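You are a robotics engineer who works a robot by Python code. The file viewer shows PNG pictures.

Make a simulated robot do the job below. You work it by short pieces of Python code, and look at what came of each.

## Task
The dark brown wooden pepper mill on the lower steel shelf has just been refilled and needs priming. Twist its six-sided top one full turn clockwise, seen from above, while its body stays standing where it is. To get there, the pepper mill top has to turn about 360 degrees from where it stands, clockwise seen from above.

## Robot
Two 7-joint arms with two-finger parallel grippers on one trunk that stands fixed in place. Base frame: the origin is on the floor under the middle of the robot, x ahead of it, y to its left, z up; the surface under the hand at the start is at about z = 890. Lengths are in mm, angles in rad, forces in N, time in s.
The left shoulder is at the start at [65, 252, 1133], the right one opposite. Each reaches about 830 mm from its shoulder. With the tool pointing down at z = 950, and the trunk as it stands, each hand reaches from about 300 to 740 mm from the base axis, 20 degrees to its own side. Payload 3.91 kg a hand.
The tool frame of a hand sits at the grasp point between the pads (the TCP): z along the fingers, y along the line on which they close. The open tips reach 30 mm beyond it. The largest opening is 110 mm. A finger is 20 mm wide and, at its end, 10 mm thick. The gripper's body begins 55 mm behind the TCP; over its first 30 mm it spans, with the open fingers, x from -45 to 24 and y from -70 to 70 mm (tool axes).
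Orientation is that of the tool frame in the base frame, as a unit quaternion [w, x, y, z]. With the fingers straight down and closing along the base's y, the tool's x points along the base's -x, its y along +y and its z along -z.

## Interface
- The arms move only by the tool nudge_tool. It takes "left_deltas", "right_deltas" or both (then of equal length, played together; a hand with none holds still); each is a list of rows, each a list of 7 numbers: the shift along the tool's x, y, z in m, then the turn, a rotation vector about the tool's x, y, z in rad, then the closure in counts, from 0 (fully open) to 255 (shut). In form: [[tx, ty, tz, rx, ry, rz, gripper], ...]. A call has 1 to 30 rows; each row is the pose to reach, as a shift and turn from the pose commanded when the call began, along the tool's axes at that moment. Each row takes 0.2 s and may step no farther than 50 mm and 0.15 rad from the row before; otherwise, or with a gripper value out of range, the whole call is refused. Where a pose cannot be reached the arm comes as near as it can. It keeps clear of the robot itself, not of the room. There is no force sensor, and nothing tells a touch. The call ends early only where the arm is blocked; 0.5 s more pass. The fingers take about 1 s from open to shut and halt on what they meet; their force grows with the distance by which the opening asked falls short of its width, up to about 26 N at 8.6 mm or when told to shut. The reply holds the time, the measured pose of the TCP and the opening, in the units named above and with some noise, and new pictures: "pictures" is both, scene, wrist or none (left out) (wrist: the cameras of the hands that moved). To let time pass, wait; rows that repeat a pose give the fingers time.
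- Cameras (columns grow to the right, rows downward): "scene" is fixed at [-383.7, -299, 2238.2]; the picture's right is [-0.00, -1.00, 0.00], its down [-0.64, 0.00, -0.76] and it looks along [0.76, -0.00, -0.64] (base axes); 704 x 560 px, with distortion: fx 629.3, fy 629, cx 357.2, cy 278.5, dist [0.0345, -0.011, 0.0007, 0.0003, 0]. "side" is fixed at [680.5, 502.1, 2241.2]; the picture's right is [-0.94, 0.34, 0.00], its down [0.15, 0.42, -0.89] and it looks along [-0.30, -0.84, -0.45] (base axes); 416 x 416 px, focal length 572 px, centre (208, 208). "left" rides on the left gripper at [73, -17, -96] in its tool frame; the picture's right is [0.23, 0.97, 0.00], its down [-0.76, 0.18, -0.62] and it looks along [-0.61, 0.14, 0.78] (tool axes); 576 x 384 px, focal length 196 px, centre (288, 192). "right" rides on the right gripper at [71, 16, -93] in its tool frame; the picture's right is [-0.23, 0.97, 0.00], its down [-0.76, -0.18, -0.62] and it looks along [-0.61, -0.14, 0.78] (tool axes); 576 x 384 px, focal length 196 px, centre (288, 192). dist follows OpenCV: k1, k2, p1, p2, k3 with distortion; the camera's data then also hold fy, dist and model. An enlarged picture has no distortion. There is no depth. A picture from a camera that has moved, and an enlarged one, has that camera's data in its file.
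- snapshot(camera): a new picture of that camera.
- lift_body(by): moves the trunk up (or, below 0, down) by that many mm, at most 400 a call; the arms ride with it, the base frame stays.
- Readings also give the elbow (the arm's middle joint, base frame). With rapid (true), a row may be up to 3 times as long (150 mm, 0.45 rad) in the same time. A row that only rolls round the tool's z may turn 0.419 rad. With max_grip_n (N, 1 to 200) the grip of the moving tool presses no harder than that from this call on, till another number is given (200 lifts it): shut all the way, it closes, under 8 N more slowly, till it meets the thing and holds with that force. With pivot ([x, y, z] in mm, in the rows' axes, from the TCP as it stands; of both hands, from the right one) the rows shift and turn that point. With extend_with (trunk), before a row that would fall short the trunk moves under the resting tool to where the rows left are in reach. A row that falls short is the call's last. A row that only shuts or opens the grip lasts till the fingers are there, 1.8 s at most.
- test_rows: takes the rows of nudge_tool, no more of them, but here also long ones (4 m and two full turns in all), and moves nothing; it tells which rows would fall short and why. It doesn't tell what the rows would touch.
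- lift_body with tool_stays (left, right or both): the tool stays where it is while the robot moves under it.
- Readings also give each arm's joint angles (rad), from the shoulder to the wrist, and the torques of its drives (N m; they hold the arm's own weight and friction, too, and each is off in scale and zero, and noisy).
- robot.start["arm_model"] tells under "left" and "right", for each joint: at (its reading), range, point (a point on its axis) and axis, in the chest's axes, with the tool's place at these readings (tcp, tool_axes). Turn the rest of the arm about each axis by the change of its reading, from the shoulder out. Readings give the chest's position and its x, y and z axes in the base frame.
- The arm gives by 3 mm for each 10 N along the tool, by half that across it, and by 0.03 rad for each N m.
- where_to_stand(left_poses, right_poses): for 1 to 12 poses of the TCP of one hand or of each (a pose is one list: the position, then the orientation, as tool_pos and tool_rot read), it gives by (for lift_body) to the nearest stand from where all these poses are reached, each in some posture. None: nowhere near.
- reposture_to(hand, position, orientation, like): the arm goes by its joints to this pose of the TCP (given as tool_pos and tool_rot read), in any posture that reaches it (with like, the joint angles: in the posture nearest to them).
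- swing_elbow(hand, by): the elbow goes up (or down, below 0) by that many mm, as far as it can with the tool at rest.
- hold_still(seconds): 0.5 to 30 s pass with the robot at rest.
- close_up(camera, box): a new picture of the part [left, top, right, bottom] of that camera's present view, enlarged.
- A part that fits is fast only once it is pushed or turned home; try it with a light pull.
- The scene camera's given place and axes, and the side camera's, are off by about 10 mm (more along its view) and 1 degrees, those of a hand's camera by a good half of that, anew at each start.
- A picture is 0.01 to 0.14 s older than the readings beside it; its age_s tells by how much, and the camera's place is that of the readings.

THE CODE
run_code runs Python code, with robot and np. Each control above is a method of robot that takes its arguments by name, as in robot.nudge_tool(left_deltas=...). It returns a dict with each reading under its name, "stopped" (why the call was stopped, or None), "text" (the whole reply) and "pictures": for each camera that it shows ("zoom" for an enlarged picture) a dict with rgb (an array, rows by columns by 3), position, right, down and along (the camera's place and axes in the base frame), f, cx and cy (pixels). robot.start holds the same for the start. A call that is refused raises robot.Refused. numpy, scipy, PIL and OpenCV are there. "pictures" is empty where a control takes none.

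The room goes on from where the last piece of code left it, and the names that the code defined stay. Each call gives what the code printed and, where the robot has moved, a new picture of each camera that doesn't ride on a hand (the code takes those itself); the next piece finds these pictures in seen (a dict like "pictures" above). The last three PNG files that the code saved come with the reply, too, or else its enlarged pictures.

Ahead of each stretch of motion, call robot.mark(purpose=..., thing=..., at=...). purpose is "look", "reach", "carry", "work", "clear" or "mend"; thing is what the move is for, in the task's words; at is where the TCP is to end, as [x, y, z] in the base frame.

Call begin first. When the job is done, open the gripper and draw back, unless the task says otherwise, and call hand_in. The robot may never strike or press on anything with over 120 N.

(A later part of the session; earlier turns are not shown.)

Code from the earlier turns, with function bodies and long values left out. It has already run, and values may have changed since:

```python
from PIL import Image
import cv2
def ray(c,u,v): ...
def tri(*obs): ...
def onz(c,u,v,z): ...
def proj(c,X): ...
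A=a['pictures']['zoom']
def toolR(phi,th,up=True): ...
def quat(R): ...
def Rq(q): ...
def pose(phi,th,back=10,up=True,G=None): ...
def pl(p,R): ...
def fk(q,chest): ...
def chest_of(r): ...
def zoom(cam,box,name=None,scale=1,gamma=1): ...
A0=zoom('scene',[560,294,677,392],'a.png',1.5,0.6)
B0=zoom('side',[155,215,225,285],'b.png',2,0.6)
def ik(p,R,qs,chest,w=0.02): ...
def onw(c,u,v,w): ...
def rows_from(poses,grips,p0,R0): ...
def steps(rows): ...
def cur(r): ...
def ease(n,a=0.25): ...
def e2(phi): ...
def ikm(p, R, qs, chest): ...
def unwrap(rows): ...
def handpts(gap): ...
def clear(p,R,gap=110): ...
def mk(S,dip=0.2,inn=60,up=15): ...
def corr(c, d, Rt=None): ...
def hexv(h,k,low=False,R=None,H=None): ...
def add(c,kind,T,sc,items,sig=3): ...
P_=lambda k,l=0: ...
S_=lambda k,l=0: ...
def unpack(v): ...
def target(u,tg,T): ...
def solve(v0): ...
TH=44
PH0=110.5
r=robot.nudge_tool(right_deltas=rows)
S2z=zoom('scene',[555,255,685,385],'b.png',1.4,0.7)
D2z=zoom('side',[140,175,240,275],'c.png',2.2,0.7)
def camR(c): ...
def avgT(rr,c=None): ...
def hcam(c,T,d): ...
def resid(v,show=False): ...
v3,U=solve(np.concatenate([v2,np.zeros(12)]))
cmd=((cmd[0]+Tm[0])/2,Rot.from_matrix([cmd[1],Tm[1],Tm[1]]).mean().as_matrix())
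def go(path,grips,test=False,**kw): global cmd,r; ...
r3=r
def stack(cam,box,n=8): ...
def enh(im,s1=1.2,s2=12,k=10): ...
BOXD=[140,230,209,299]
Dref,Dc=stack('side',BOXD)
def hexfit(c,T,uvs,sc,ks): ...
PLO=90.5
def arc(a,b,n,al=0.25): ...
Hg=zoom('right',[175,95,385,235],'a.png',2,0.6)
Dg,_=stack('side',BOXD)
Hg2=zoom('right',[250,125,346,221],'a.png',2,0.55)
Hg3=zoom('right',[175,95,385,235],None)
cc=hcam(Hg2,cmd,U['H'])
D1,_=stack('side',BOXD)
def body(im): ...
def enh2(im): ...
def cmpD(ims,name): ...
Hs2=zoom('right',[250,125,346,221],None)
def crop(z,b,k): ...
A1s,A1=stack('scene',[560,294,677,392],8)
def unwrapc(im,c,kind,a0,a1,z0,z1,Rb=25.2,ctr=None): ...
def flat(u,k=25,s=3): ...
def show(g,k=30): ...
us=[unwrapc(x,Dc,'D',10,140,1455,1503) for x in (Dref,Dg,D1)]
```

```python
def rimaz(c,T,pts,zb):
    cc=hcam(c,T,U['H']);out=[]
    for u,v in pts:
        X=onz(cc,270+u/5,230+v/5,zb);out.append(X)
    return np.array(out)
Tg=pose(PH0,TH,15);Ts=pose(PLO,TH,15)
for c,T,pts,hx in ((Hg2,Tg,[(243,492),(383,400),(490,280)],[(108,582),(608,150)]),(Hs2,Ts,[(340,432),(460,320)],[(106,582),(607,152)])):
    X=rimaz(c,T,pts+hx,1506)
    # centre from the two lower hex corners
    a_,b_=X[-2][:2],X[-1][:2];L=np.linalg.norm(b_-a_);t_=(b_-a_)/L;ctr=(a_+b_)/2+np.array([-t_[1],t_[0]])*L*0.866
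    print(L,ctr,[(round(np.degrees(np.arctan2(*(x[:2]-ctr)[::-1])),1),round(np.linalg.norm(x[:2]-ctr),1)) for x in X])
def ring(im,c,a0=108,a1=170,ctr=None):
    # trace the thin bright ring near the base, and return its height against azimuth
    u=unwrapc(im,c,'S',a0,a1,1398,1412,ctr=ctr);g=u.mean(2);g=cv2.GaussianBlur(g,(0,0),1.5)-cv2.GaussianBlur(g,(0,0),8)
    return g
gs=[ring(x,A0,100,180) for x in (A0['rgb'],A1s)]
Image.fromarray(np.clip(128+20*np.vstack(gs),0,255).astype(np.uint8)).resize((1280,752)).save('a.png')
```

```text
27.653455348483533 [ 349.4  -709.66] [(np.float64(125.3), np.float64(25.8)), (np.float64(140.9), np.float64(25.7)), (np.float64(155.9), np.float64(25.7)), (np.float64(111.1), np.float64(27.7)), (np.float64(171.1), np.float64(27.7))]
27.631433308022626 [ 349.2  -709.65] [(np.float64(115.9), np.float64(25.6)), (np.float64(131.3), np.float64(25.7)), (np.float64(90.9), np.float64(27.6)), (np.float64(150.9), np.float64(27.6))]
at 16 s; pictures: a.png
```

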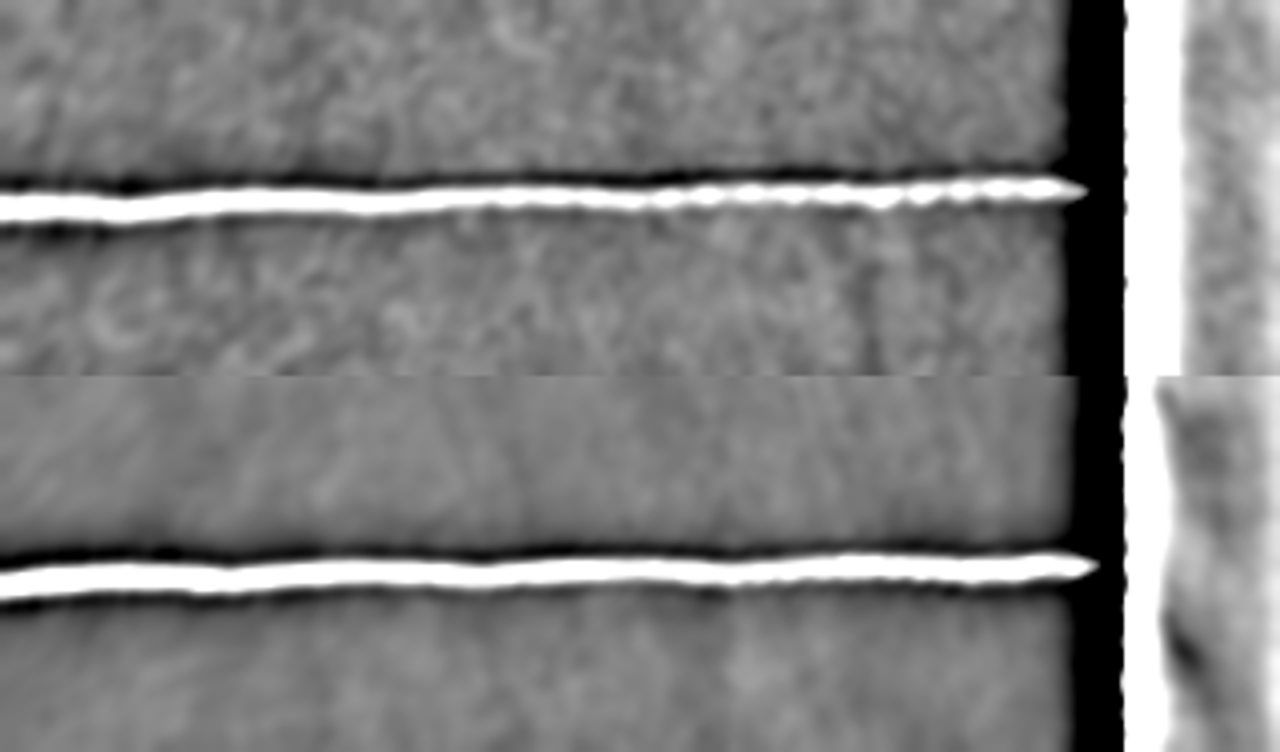

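```python
M=np.array([349.3,-709.3,1530.6])
OPEN=94
path=[cmd]+arc(PLO,150.5,10,0.22)
go(path,[OPEN]*len(path),test=True)
robot.mark(purpose="reach",thing="pepper mill top",at=[round(float(x)) for x in path[-1][0]])
go(path,[OPEN]*len(path))
H4=zoom('right',[175,95,385,235],'a.png',2,0.6)
H4b=zoom('right',[250,125,346,221],None)
zoom('scene',[520,255,700,435],'b.png',1.4,0.7)
zoom('side',[140,180,260,300],'c.png',2.2,0.7);
```

```text
(np.float64(1.4475485797023635), np.float64(0.1342560963072568)) every row is in reach
t 19.2 stopped None gap 69.2 err [ 0.32  0.64 -0.51] [ 0.25 -0.22 -0.29] q [2.766, 1.114, -1.593, 0.885, -2.0, 1.792, 0.04] tau [8.2, -16.89, 2.7, 2.19, -0.03, -0.72, -0.16] [-20.2, 0.8, 1264.5]
at 19 s; pictures: scene, side, a.png, b.png, c.png
```

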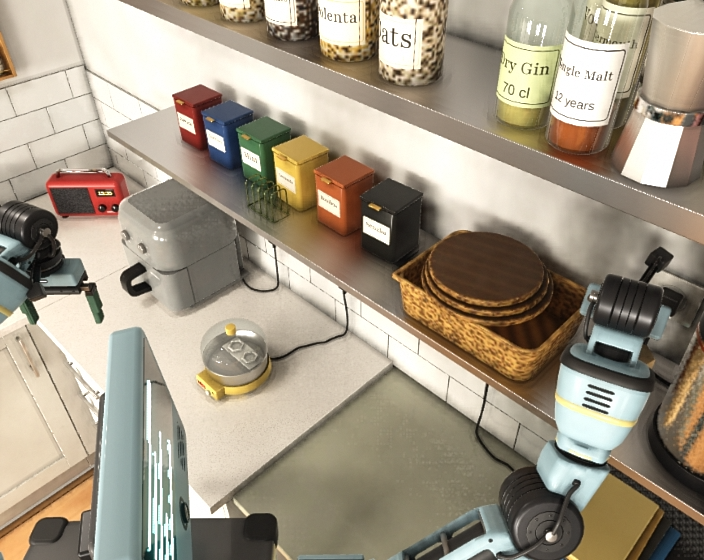

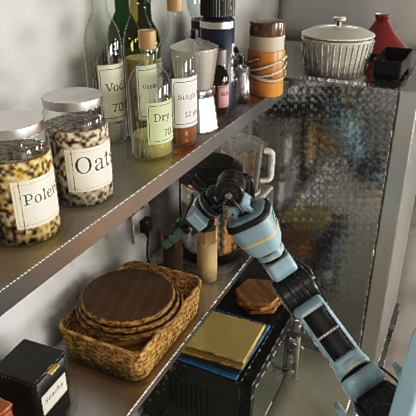

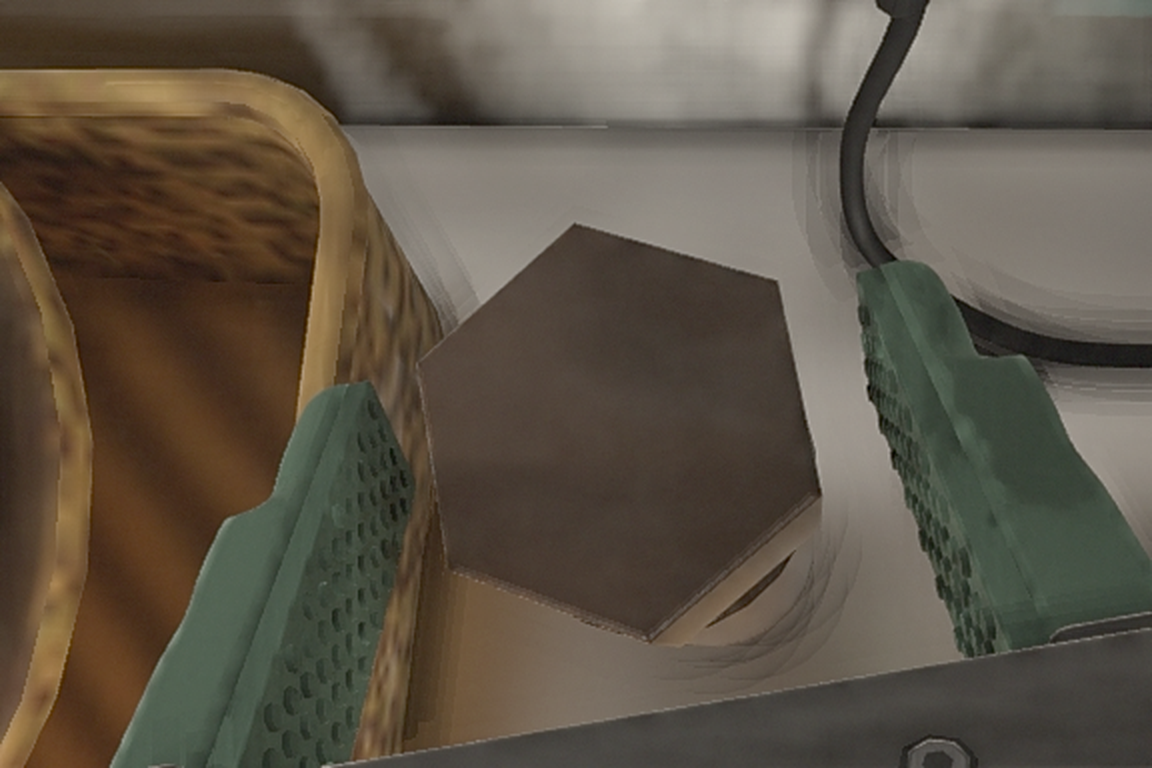

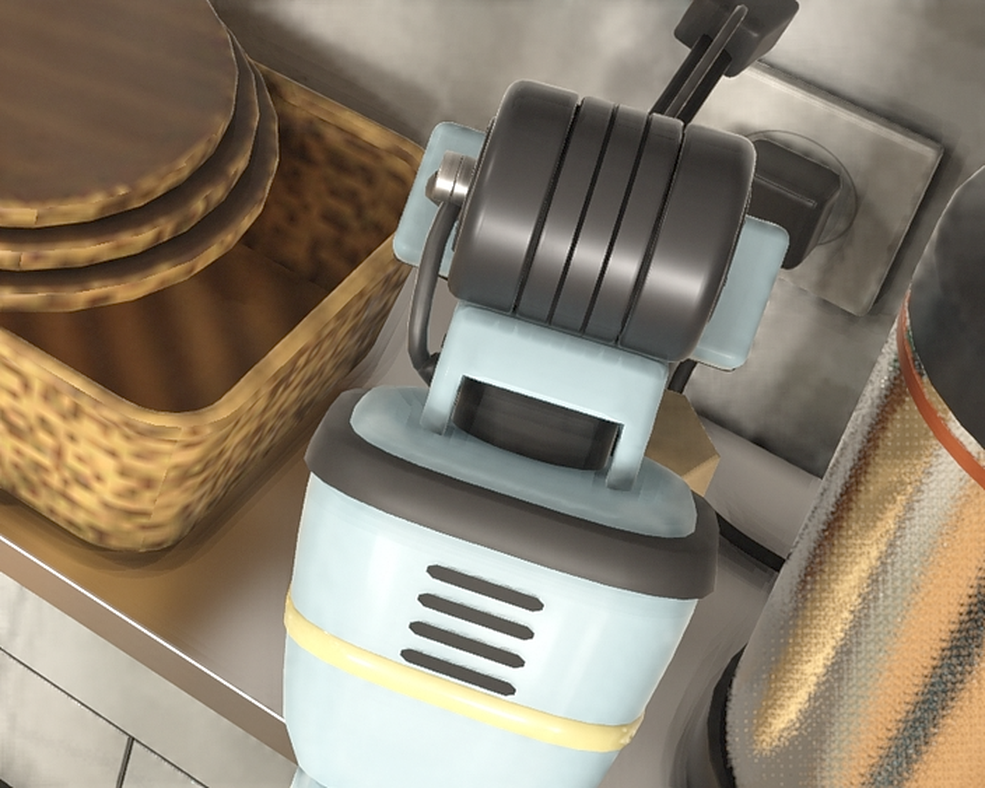

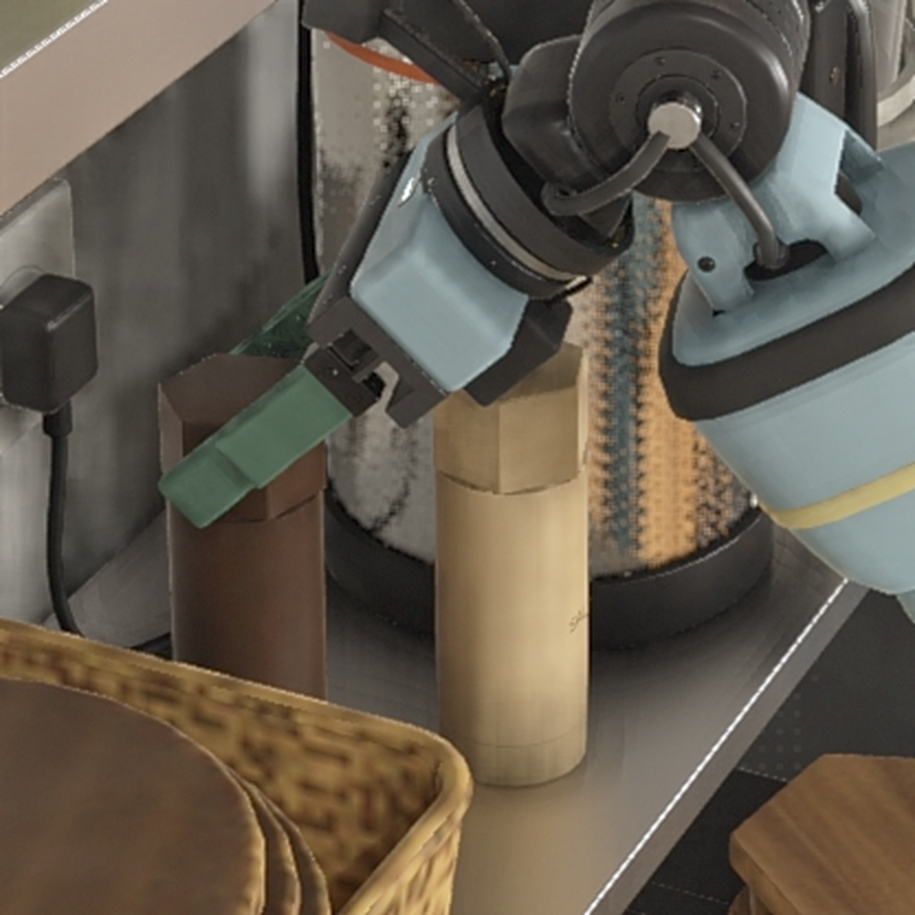

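```python
h,e=hexfit(H4,cmd,[(448,566),(650,640),(820,494),(778,281),(575,223),(418,362)],2,[1,2,3,4,5,6]);print(h,e)
M=np.array([349.0,-709.4,1530.8])
def pp(phi,F=0):
    p,R=pose(phi,TH,15);f=R.T@np.array([0,0,-F]);return p+R@(f*np.array([0.15,0.15,0.3])),R
def arcF(a,b,n,F,al=0.25): return [pp(a+(b-a)*s,F) for s in ease(n,al)]
F=11
path=[cmd,pp(150.5,F*0.6),pp(150.5,F)]+arcF(150.5,128.5,5,F)
robot.mark(purpose="work",thing="pepper mill top",at=[round(float(x)) for x in pp(90.5,F)[0]])
go(path,[255]*len(path))
H5=zoom('right',[175,95,385,235],'a.png',2,0.6)
H5b=zoom('right',[250,125,346,221],None)
Image.fromarray(np.hstack([crop(z['rgb'],(270,230,410,370),5) for z in (H4b,H5b)])).save('b.png')
```

```text
[ 348.91 -709.31 1540.21   30.75] 0.8708050823336748
t 21.4 stopped None gap 54.4 err [-0.42  0.93  2.63] [ 0.08 -0.2  -0.03] q [2.735, 1.084, -1.653, 0.979, -2.197, 1.845, 0.391] tau [7.14, -14.21, 3.81, 0.82, -0.01, -0.42, -0.18] [-19.8, 0.8, 1264.5]
at 21 s; pictures: scene, side, a.png, b.png
```

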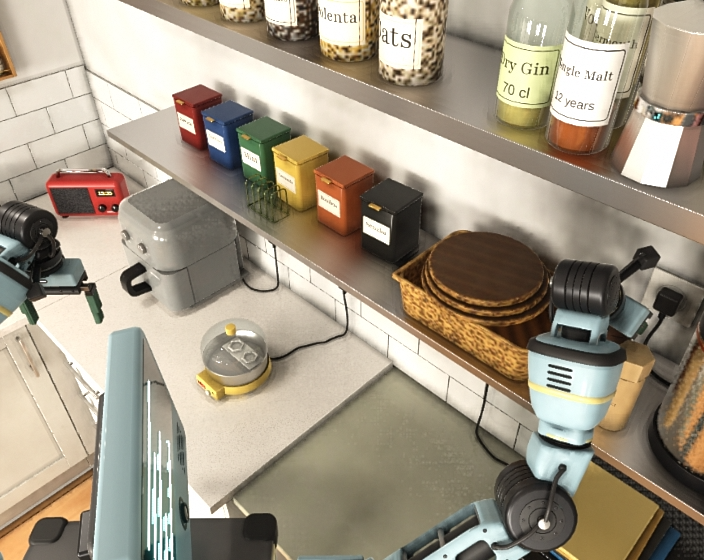

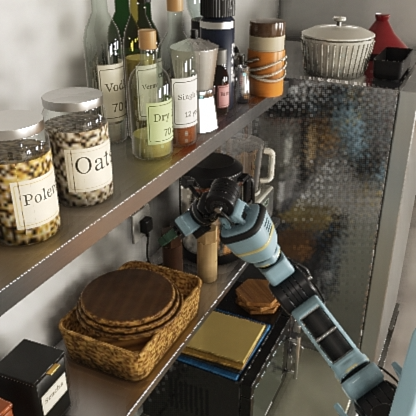

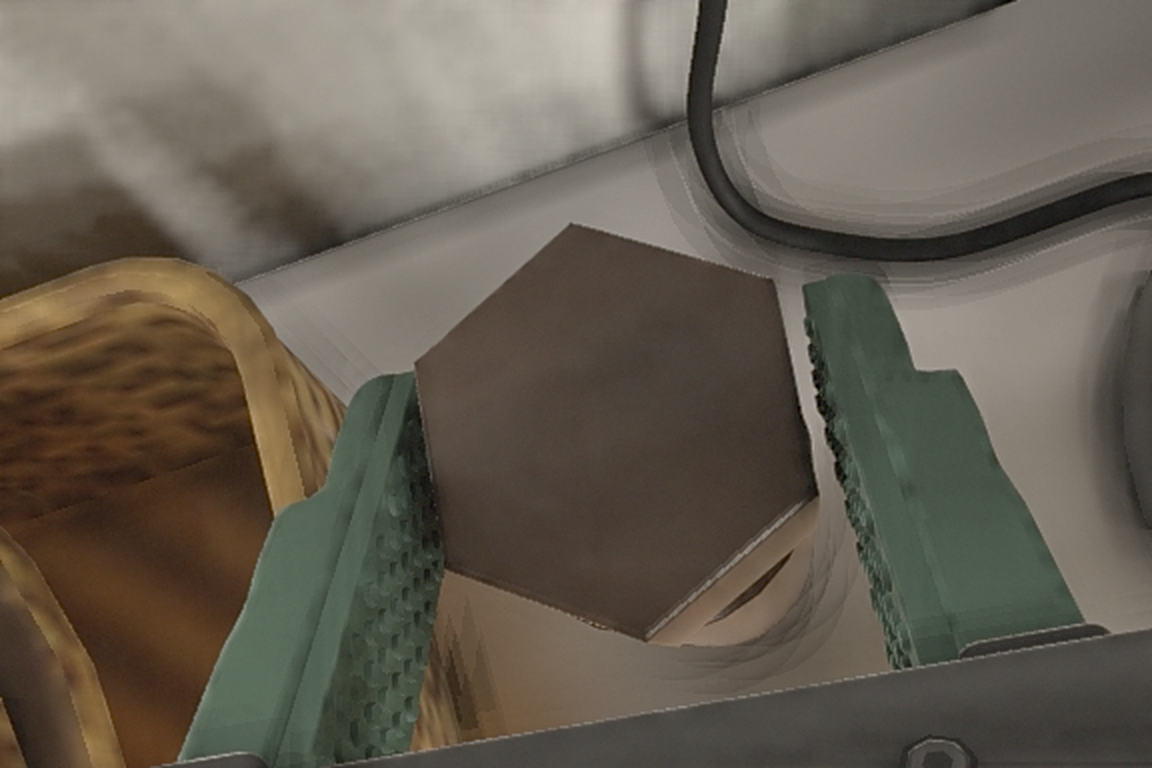

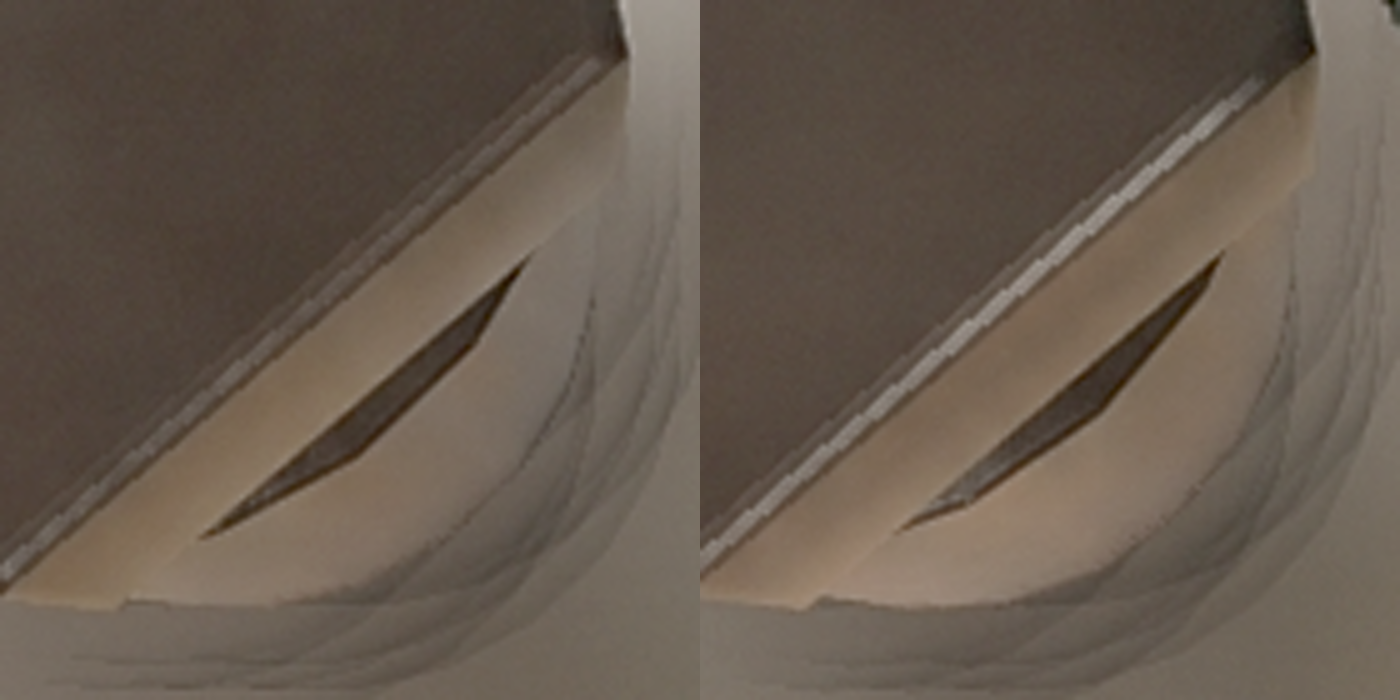

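```python
def rim(c,T,pts,hx):
    X=rimaz(c,T,pts+hx,1506)
    a_,b_=X[-2][:2],X[-1][:2];L=np.linalg.norm(b_-a_);t_=(b_-a_)/L;ctr=(a_+b_)/2+np.array([-t_[1],t_[0]])*L*0.866
    az=[float(np.degrees(np.arctan2(*(x[:2]-ctr)[::-1])))%360 for x in X]
    print('ctr',ctr,'rim az',np.round(az[:-2],1),'mod15',np.round(np.array(az[:-2])%15,1),'hex',np.round(az[-2:],1))
rim(H4b,pose(150.5,TH,15),[(357,457),(474,347)],[(120,606),(620,176)])
rim(H5b,pose(128.5,TH,15),[(272,502),(402,410)],[(112,606),(612,174)])
```

```text
ctr [ 348.28 -709.52] rim az [176.2 191.2] mod15 [11.2 11.2] hex [151. 211.]
ctr [ 348.68 -709.09] rim az [145.9 160.8] mod15 [10.9 10.8] hex [129.1 189.1]
at 21 s; pictures: none, as the robot has not moved
```

```python
path=arcF(128.5,90.5,8,F)
go(path,[255]*len(path))
def check(tag=None):
    Hz=zoom('right',[175,95,385,235],None);Hb=zoom('right',[250,125,346,221],None)
    As,_=stack('scene',[560,294,677,392],4);Ds,_=stack('side',BOXD,4)
    a=cv2.resize(np.clip(255*(Hz['rgb']/255.)**0.6,0,255).astype(np.uint8),(1050,700),interpolation=cv2.INTER_CUBIC)
    Image.fromarray(np.hstack([crop(Hb['rgb'],(270,230,410,370),5),a])).save('a.png')
    return dict(Hz=Hz,Hb=Hb,A=As,D=Ds,cmd=cmd,r=r)
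K=[check()]
Image.fromarray(np.hstack([crop(z,(140,120,440,550),2) for z in (A0['rgb'],A1s,K[-1]['A'])])).save('b.png')
```

```text
t 23.4 stopped None gap 54.4 err [0.04 1.29 1.84] [-0.11 -0.39  0.13] q [2.625, 0.867, -1.768, 0.726, -2.461, 1.963, 0.829] tau [10.03, -10.46, 2.92, 0.39, -0.16, 0.07, -0.11] [-19.9, 0.7, 1264.5]
at 23 s; pictures: scene, side, a.png, b.png
```

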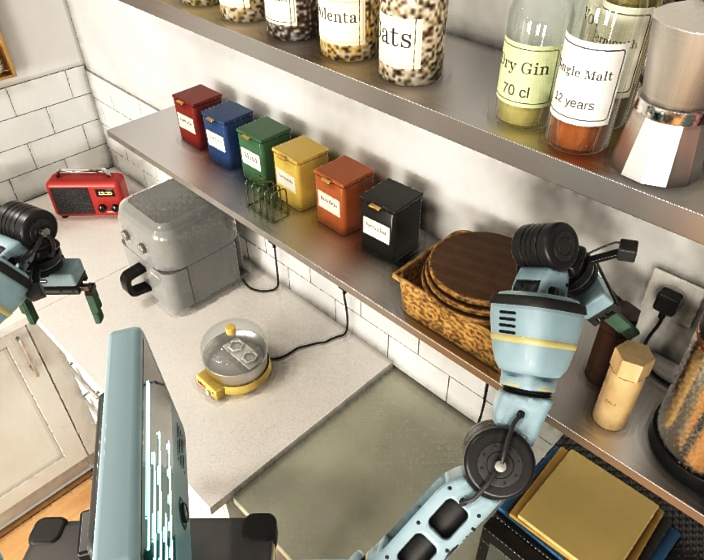

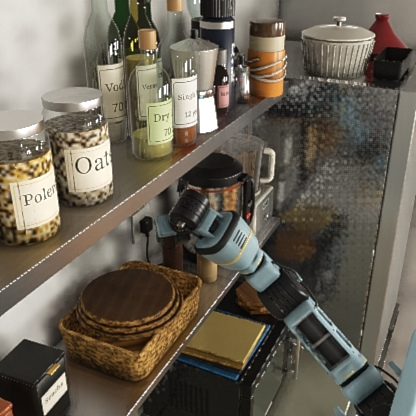

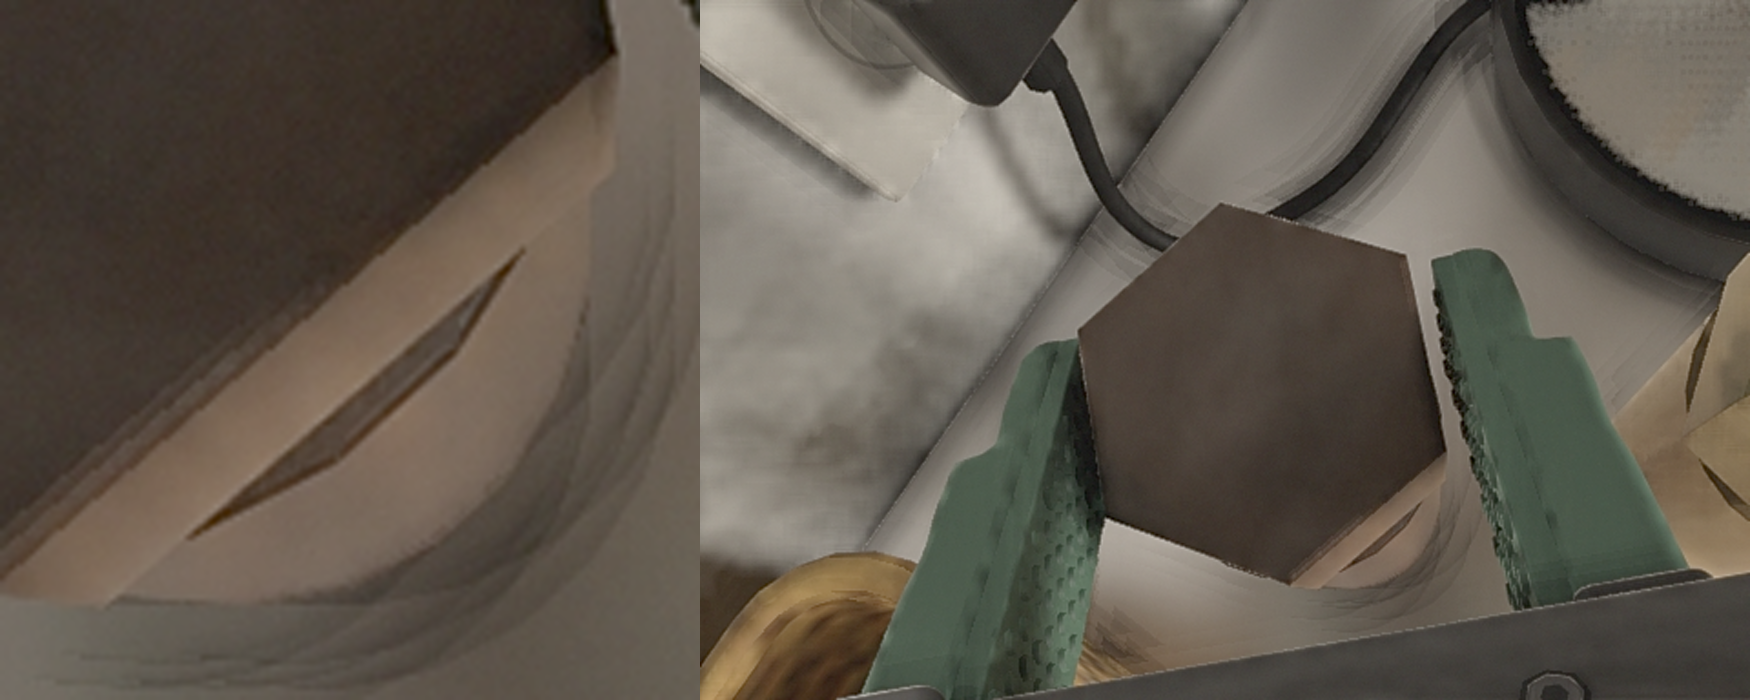

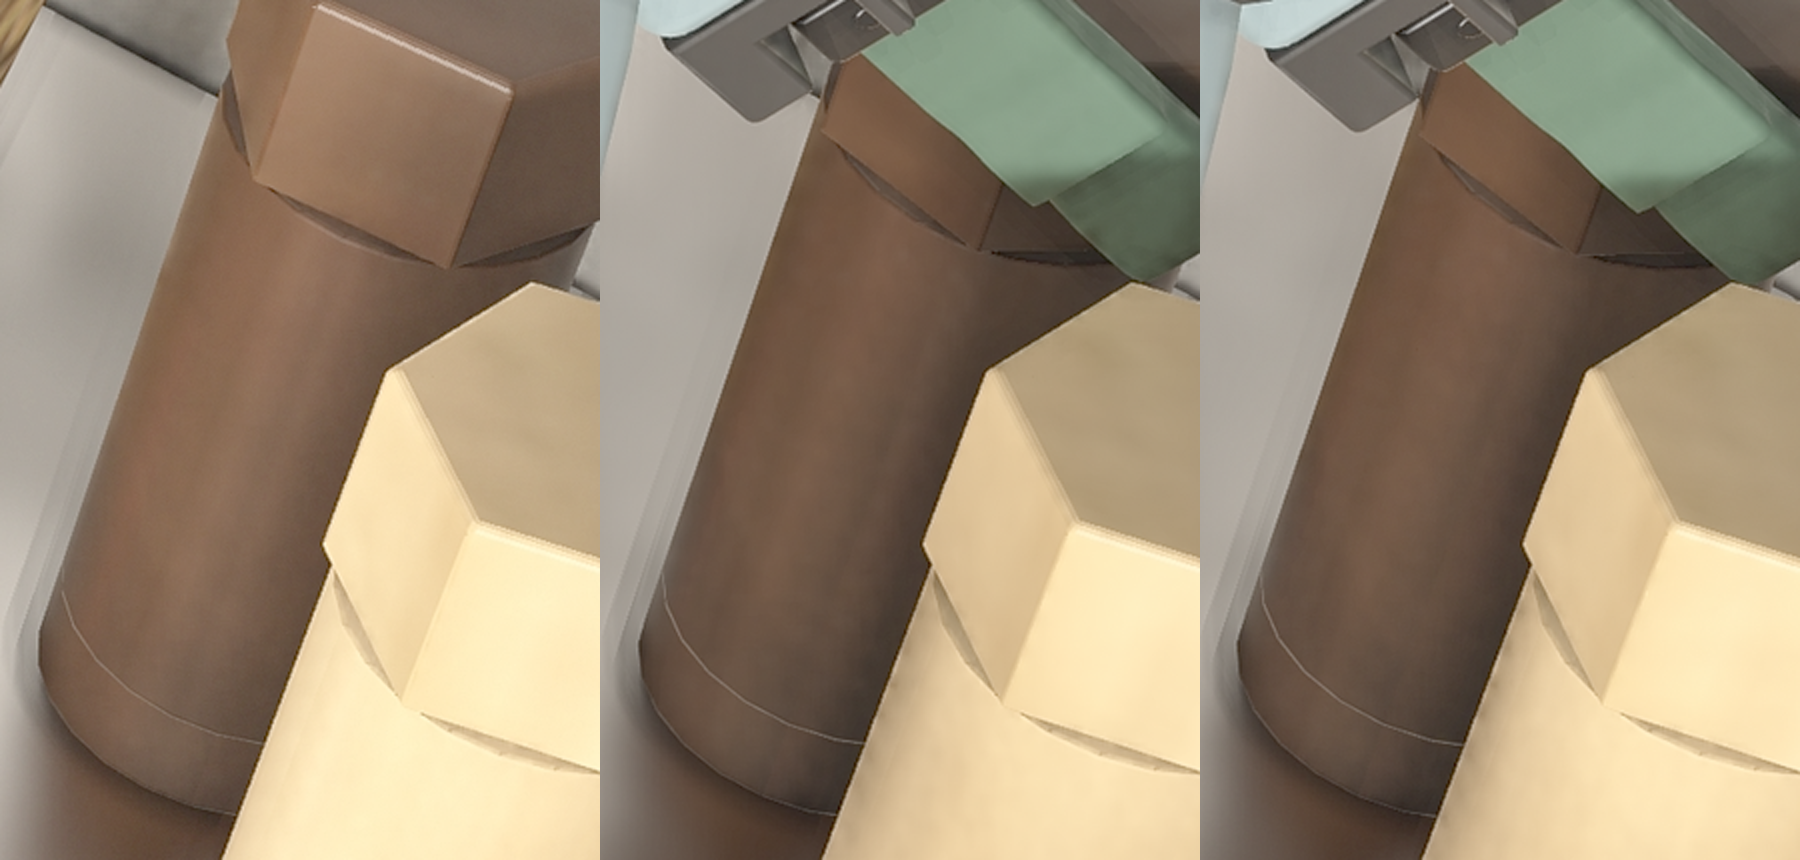

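```python
M=np.array([349.0,-709.5,1530.8])
def cycle(a_end,b_end):
    a0=a_end+60
    path=[cmd]+arc(a_end,a0,10,0.22)
    robot.mark(purpose="reach",thing="pepper mill top",at=[round(float(x)) for x in path[-1][0]])
    go(path,[OPEN]*len(path))
    if r['stopped'] or np.linalg.norm(cur(r)[0]-cmd[0])>3.5: print('halt');return False
    path=[cmd,pp(a0,F*0.6),pp(a0,F)]+arcF(a0,b_end,11,F,0.22)
    robot.mark(purpose="work",thing="pepper mill top",at=[round(float(x)) for x in path[-1][0]])
    go(path,[255]*len(path));return True
cycle(90.5,92.5)
K.append(check())
```

```text
t 26.1 stopped None gap 69.4 err [-0.16 -0.43  0.38] [ 0.35 -0.35 -0.25] q [2.768, 1.11, -1.59, 0.873, -2.002, 1.792, 0.033] tau [7.94, -15.34, 3.73, 2.25, 0.08, -0.82, -0.15] [-19.8, 0.3, 1264.5]
t 29.7 stopped None gap 54.3 err [-0.41  0.07  2.43] [-0.05 -0.15 -0.05] q [2.632, 0.88, -1.761, 0.745, -2.454, 1.96, 0.806] tau [10.15, -11.17, 2.68, 0.0, -0.03, 0.24, -0.13] [-19.7, 0.6, 1264.5]
at 30 s; pictures: scene, side, a.png
```

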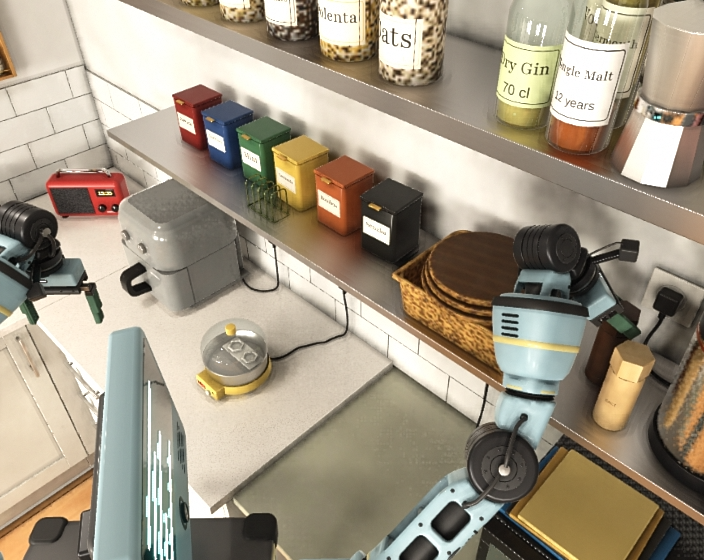

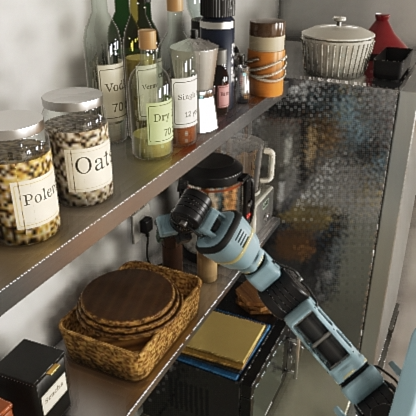

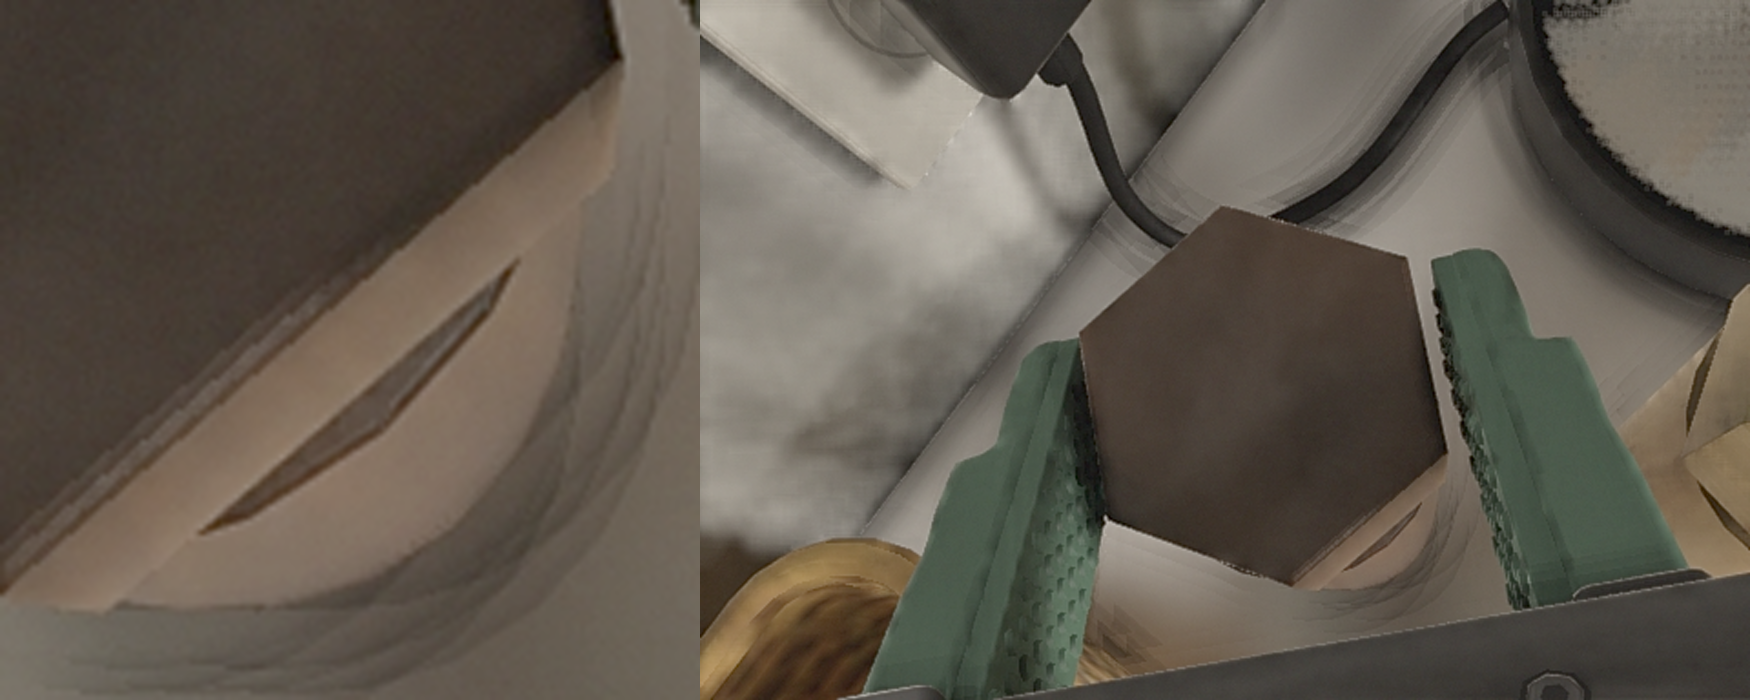

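```python
rim(K[0]['Hb'],pose(90.5,TH,15),[(338,458),(456,352)],[(106,605),(610,172)])
rim(K[1]['Hb'],pose(92.5,TH,15),[(383,428),(490,308)],[(111,609),(614,176)])
rng=np.random.default_rng(0)
def multi(cam,box,kind,a0,a1,z0,z1,n=12):
    us=[]
    for i in range(n):
        b=np.array(box,float)+np.tile(rng.uniform(-8,8,2),2);z=zoom(cam,b)
        us.append(unwrapc(z['rgb'],z,kind,a0,a1,z0,z1,25.5))
    return np.array(us)
uD=multi('side',[138,228,207,297],'D',0,150,1455,1505)
uS=multi('scene',[550,300,667,398],'S',80,200,1392,1505)
print(uD.shape,uS.shape)
Image.fromarray(np.vstack([show(flat(uD[:6].mean(0)),40),show(flat(uD[6:].mean(0)),40),show(flat(uD[0]),40)])).save('a.png')
def flat2(u):
    g=np.log(u.mean(2)+3);return cv2.GaussianBlur(g,(0,0),2.5)-cv2.GaussianBlur(g,(0,0),14)
Image.fromarray(np.hstack([show(flat2(uS[:6].mean(0)),50),show(flat2(uS[6:].mean(0)),50),show(flat2(unwrapc(A0['rgb'],A0,'S',80,200,1392,1505,25.5)),50)])).save('b.png')
```

```text
ctr [ 349.1 -709.3] rim az [115.5 130.2] mod15 [10.5 10.2] hex [ 91. 151.]
ctr [ 348.93 -709.06] rim az [122.4 137.4] mod15 [2.4 2.4] hex [ 93. 153.]
(12, 334, 600, 3) (12, 754, 480, 3)
at 30 s; pictures: a.png, b.png
```

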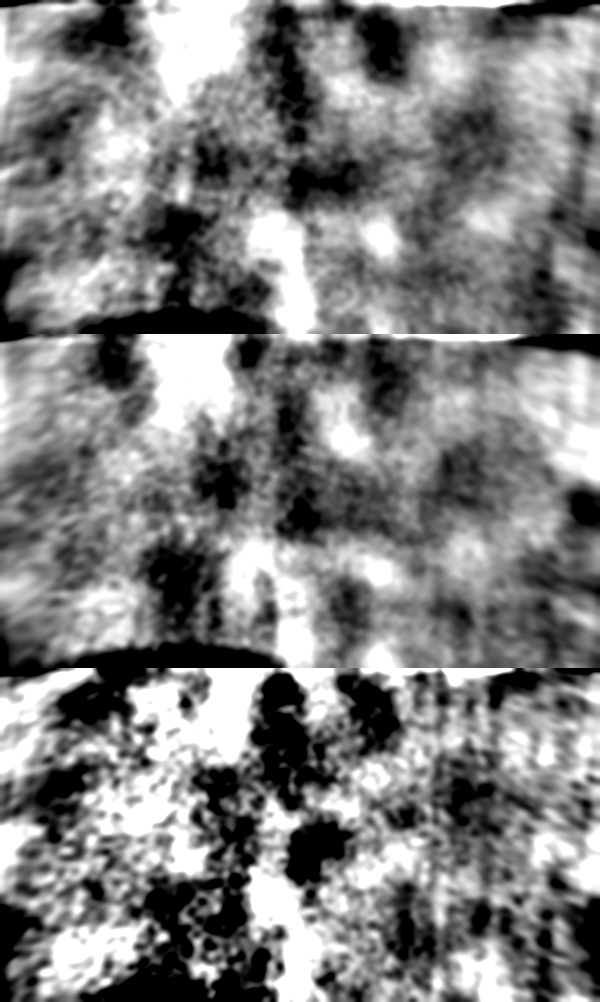

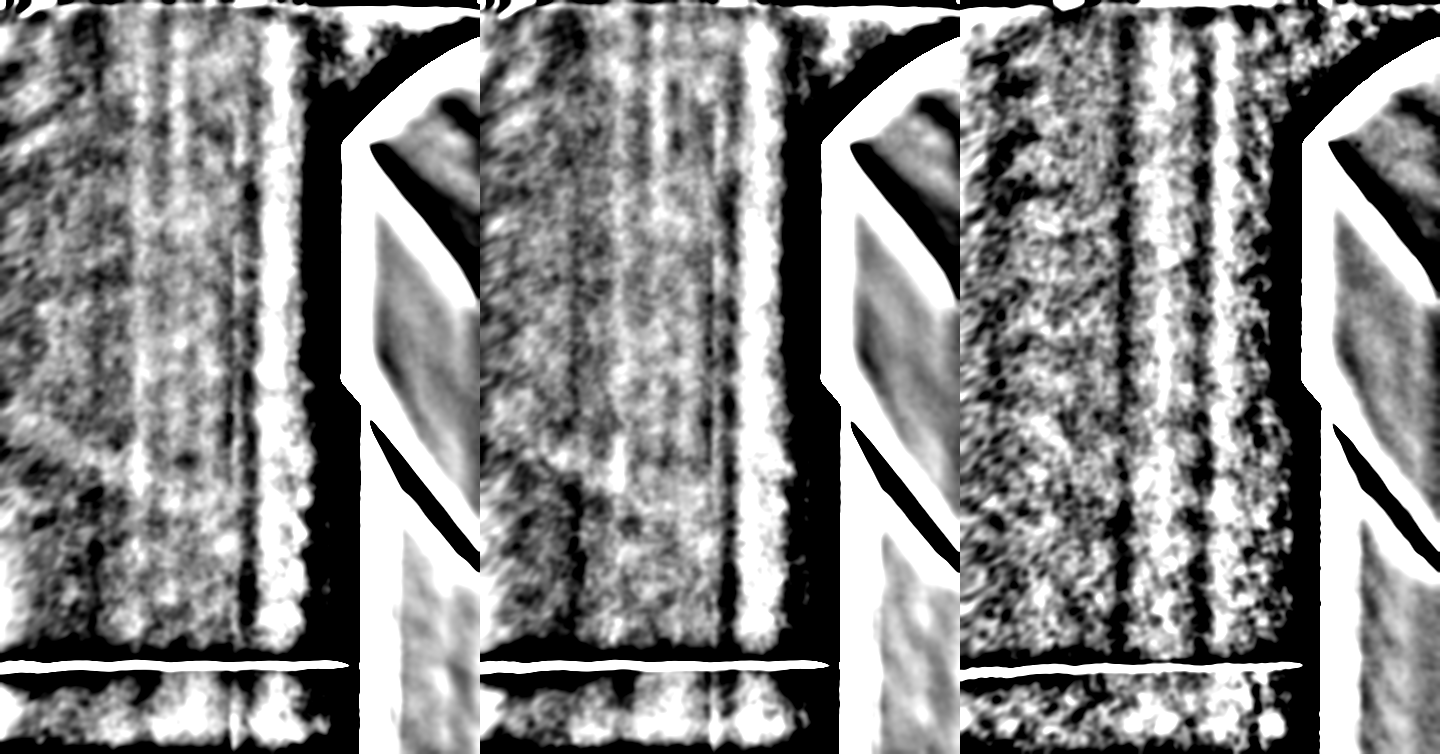

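```python
from scipy.ndimage import gaussian_filter1d as g1
def prof(u,zs=slice(None)):
    g=np.log(u.mean(2)+3)[zs].mean(0);return g1(g,2)-g1(g,20)
def plot(curves,a0,name,k=9000):
    W=len(curves[0][1])*3;im=np.full((150*len(curves),W,3),255,np.uint8)
    for a in range(int(np.ceil(a0/10)*10),int(a0+W/12),10):
        x=int((a-a0)*12);cv2.line(im,(x,0),(x,im.shape[0]),(210,210,210));cv2.putText(im,str(a),(x+2,12),0,0.45,(0,0,0))
    for i,(n,c) in enumerate(curves):
        pts=np.stack([np.arange(len(c))*3,150*i+80-np.clip(c*k,-75,75)],1).astype(np.int32)
        cv2.polylines(im,[pts],False,(200,0,0),1,cv2.LINE_AA);cv2.putText(im,n,(2,150*i+35),0,0.5,(0,0,200))
    Image.fromarray(im).save(name)
S_ims=[('A0 init',A0['rgb'],A0),('A init',A['rgb'],A),('S2z init',S2z['rgb'],S2z),('after 1',A1s,A0),('after 2',K[0]['A'],A0),('after 3',K[1]['A'],A0)]
cs=[(n,prof(unwrapc(im,c,'S',75,160,1415,1500,25.5))) for n,im,c in S_ims]+[('now avg',prof(multi('scene',[550,300,667,398],'S',75,160,1415,1500,8).mean(0)))]
plot(cs,75,'a.png',6000)
D_ims=[('B0 init',B0['rgb'],B0),('D2z init',D2z['rgb'],D2z),('Dref init',Dref,Dc),('after 1',D1,Dc),('after 2',K[0]['D'],Dc),('after 3',K[1]['D'],Dc)]
cd=[(n,prof(unwrapc(im,c,'D',15,135,1462,1502,25.5))) for n,im,c in D_ims]+[('now avg',prof(multi('side',[138,228,207,297],'D',15,135,1462,1502,8).mean(0)))]
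plot(cd,15,'b.png',5000)
```

```text
at 30 s; pictures: a.png, b.png
```

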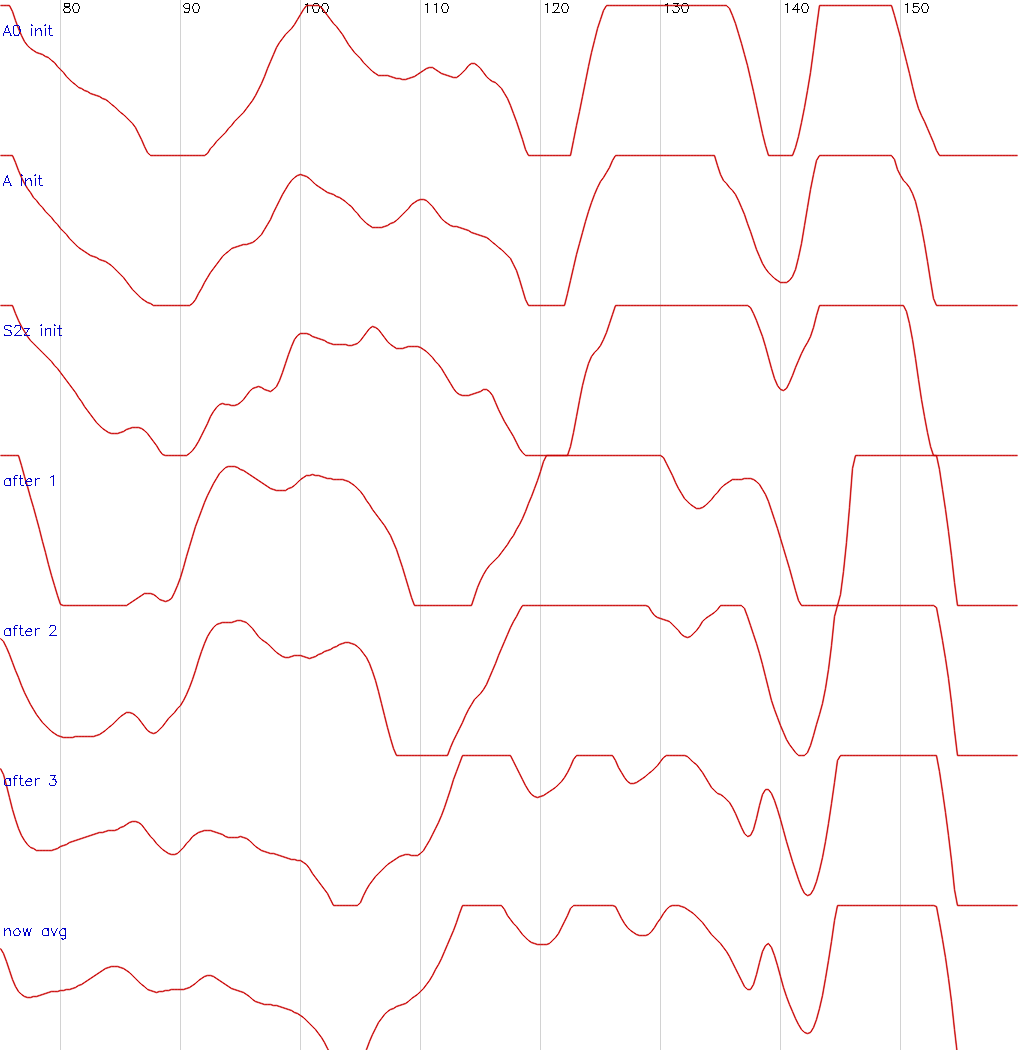

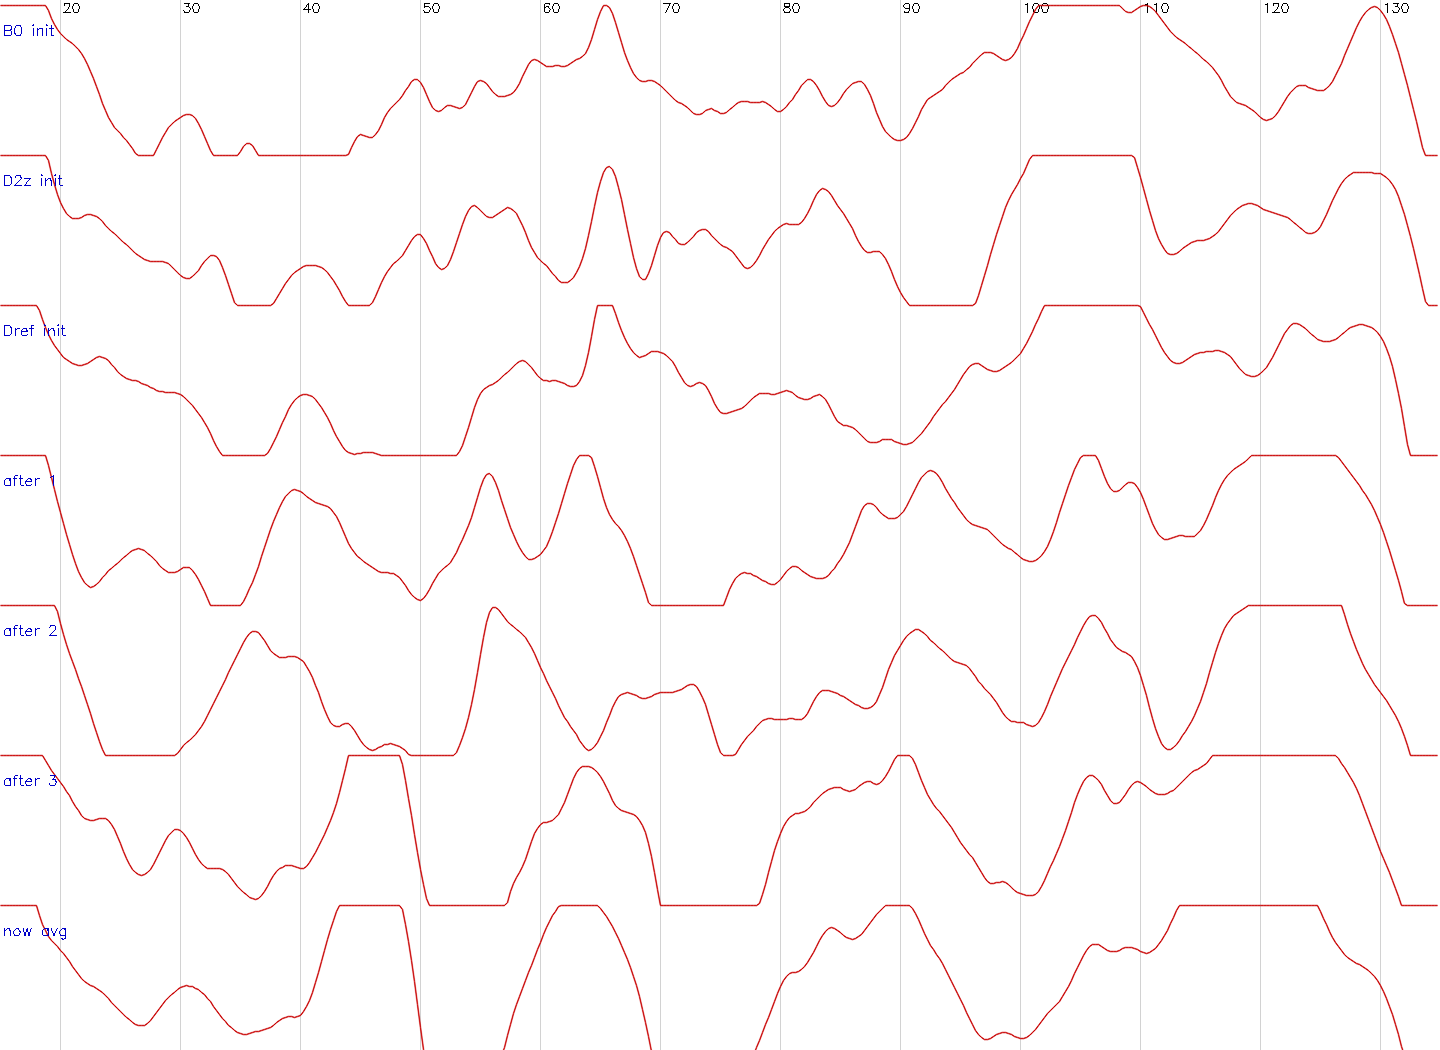

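```python
from scipy.ndimage import map_coordinates
def sil(im,c,kind,side,zs):
    # offset (mm) of the silhouette from the model axis, square to the view
    cc=corr(c,U[kind]);ctr=U['pep'][:2];v=ctr-cc['position'][:2];v/=np.linalg.norm(v);n=np.array([-v[1],v[0]])*side
    out=[]
    for z in zs:
        o=np.arange(22,30,0.05);P=[]
        for dz in np.arange(-3,3.1,0.5):
            uv=proj(cc,np.c_[ctr[0]+o*n[0],ctr[1]+o*n[1],np.full(len(o),z+dz)])
            P.append(map_coordinates(im.astype(float)[...,2],[uv[:,1]-.5,uv[:,0]-.5],order=1))
        g=np.abs(g1(np.mean(P,0),5,order=1));out.append(o[np.argmax(g)])
    return np.array(out),np.degrees(np.arctan2(n[1],n[0]))
for n,im,c in S_ims: print(n,sil(im,c,'S',1,[1400,1420,1450,1490]))
for n,im,c in D_ims+[('Dg',Dg,Dc)]: print(n,sil(im,c,'D',1,[1470,1495]),sil(im,c,'D',-1,[1470,1495]))
for nm,rr in (('r3',r3),('K0',K[0]['r']),('K1',K[1]['r'])):
    q=np.array(rr['right_joint angles']);p,R,pts,axs=fk(q,chest_of(rr));J=np.cross(axs,p-pts)/1000
    print(nm,'torque per N down',-J[:,2],rr['right_joint torques'])
```

```text
A0 init (array([26.35, 26.25, 26.2 , 26.1 ]), np.float64(60.21827491438655))
A init (array([26.3 , 26.3 , 26.15, 26.1 ]), np.float64(60.21827491438655))
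S2z init (array([26.35, 26.25, 26.2 , 26.1 ]), np.float64(60.21827491438655))
after 1 (array([26.05, 26.  , 25.95, 25.8 ]), np.float64(60.21827491438655))
after 2 (array([26.2, 26.2, 26.1, 26. ]), np.float64(60.21827491438655))
after 3 (array([26.  , 25.95, 25.85, 25.65]), np.float64(60.21827491438655))
B0 init (array([25.2 , 26.15]), np.float64(-15.400703767056923)) (array([25.3 , 25.35]), np.float64(164.5992962329431))
D2z init (array([25.15, 26.25]), np.float64(-15.400703767056923)) (array([25.35, 25.35]), np.float64(164.5992962329431))
Dref init (array([25.25, 26.2 ]), np.float64(-15.400703767056923)) (array([25.35, 25.45]), np.float64(164.5992962329431))
after 1 (array([25.4, 26.3]), np.float64(-15.400703767056923)) (array([25.5, 25.5]), np.float64(164.5992962329431))
after 2 (array([25.  , 25.75]), np.float64(-15.400703767056923)) (array([25.95, 26.  ]), np.float64(164.5992962329431))
after 3 (array([25.15, 26.  ]), np.float64(-15.400703767056923)) (array([25.7 , 25.85]), np.float64(164.5992962329431))
Dg (array([25.3 , 26.25]), np.float64(-15.400703767056923)) (array([25.35, 25.4 ]), np.float64(164.5992962329431))
r3 torque per N down [-0.34  0.41 -0.19 -0.07  0.08  0.11  0.  ] [9.14, -14.76, 4.11, -0.01, -0.29, -0.57, -0.17]
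K0 torque per N down [-0.35  0.36 -0.1  -0.12  0.09  0.09  0.  ] [10.03, -10.46, 2.92, 0.39, -0.16, 0.07, -0.11]
K1 torque per N down [-0.35  0.37 -0.1  -0.13  0.09  0.1   0.  ] [10.15, -11.17, 2.68, 0.0, -0.03, 0.24, -0.13]
at 30 s; pictures: none, as the robot has not moved
```

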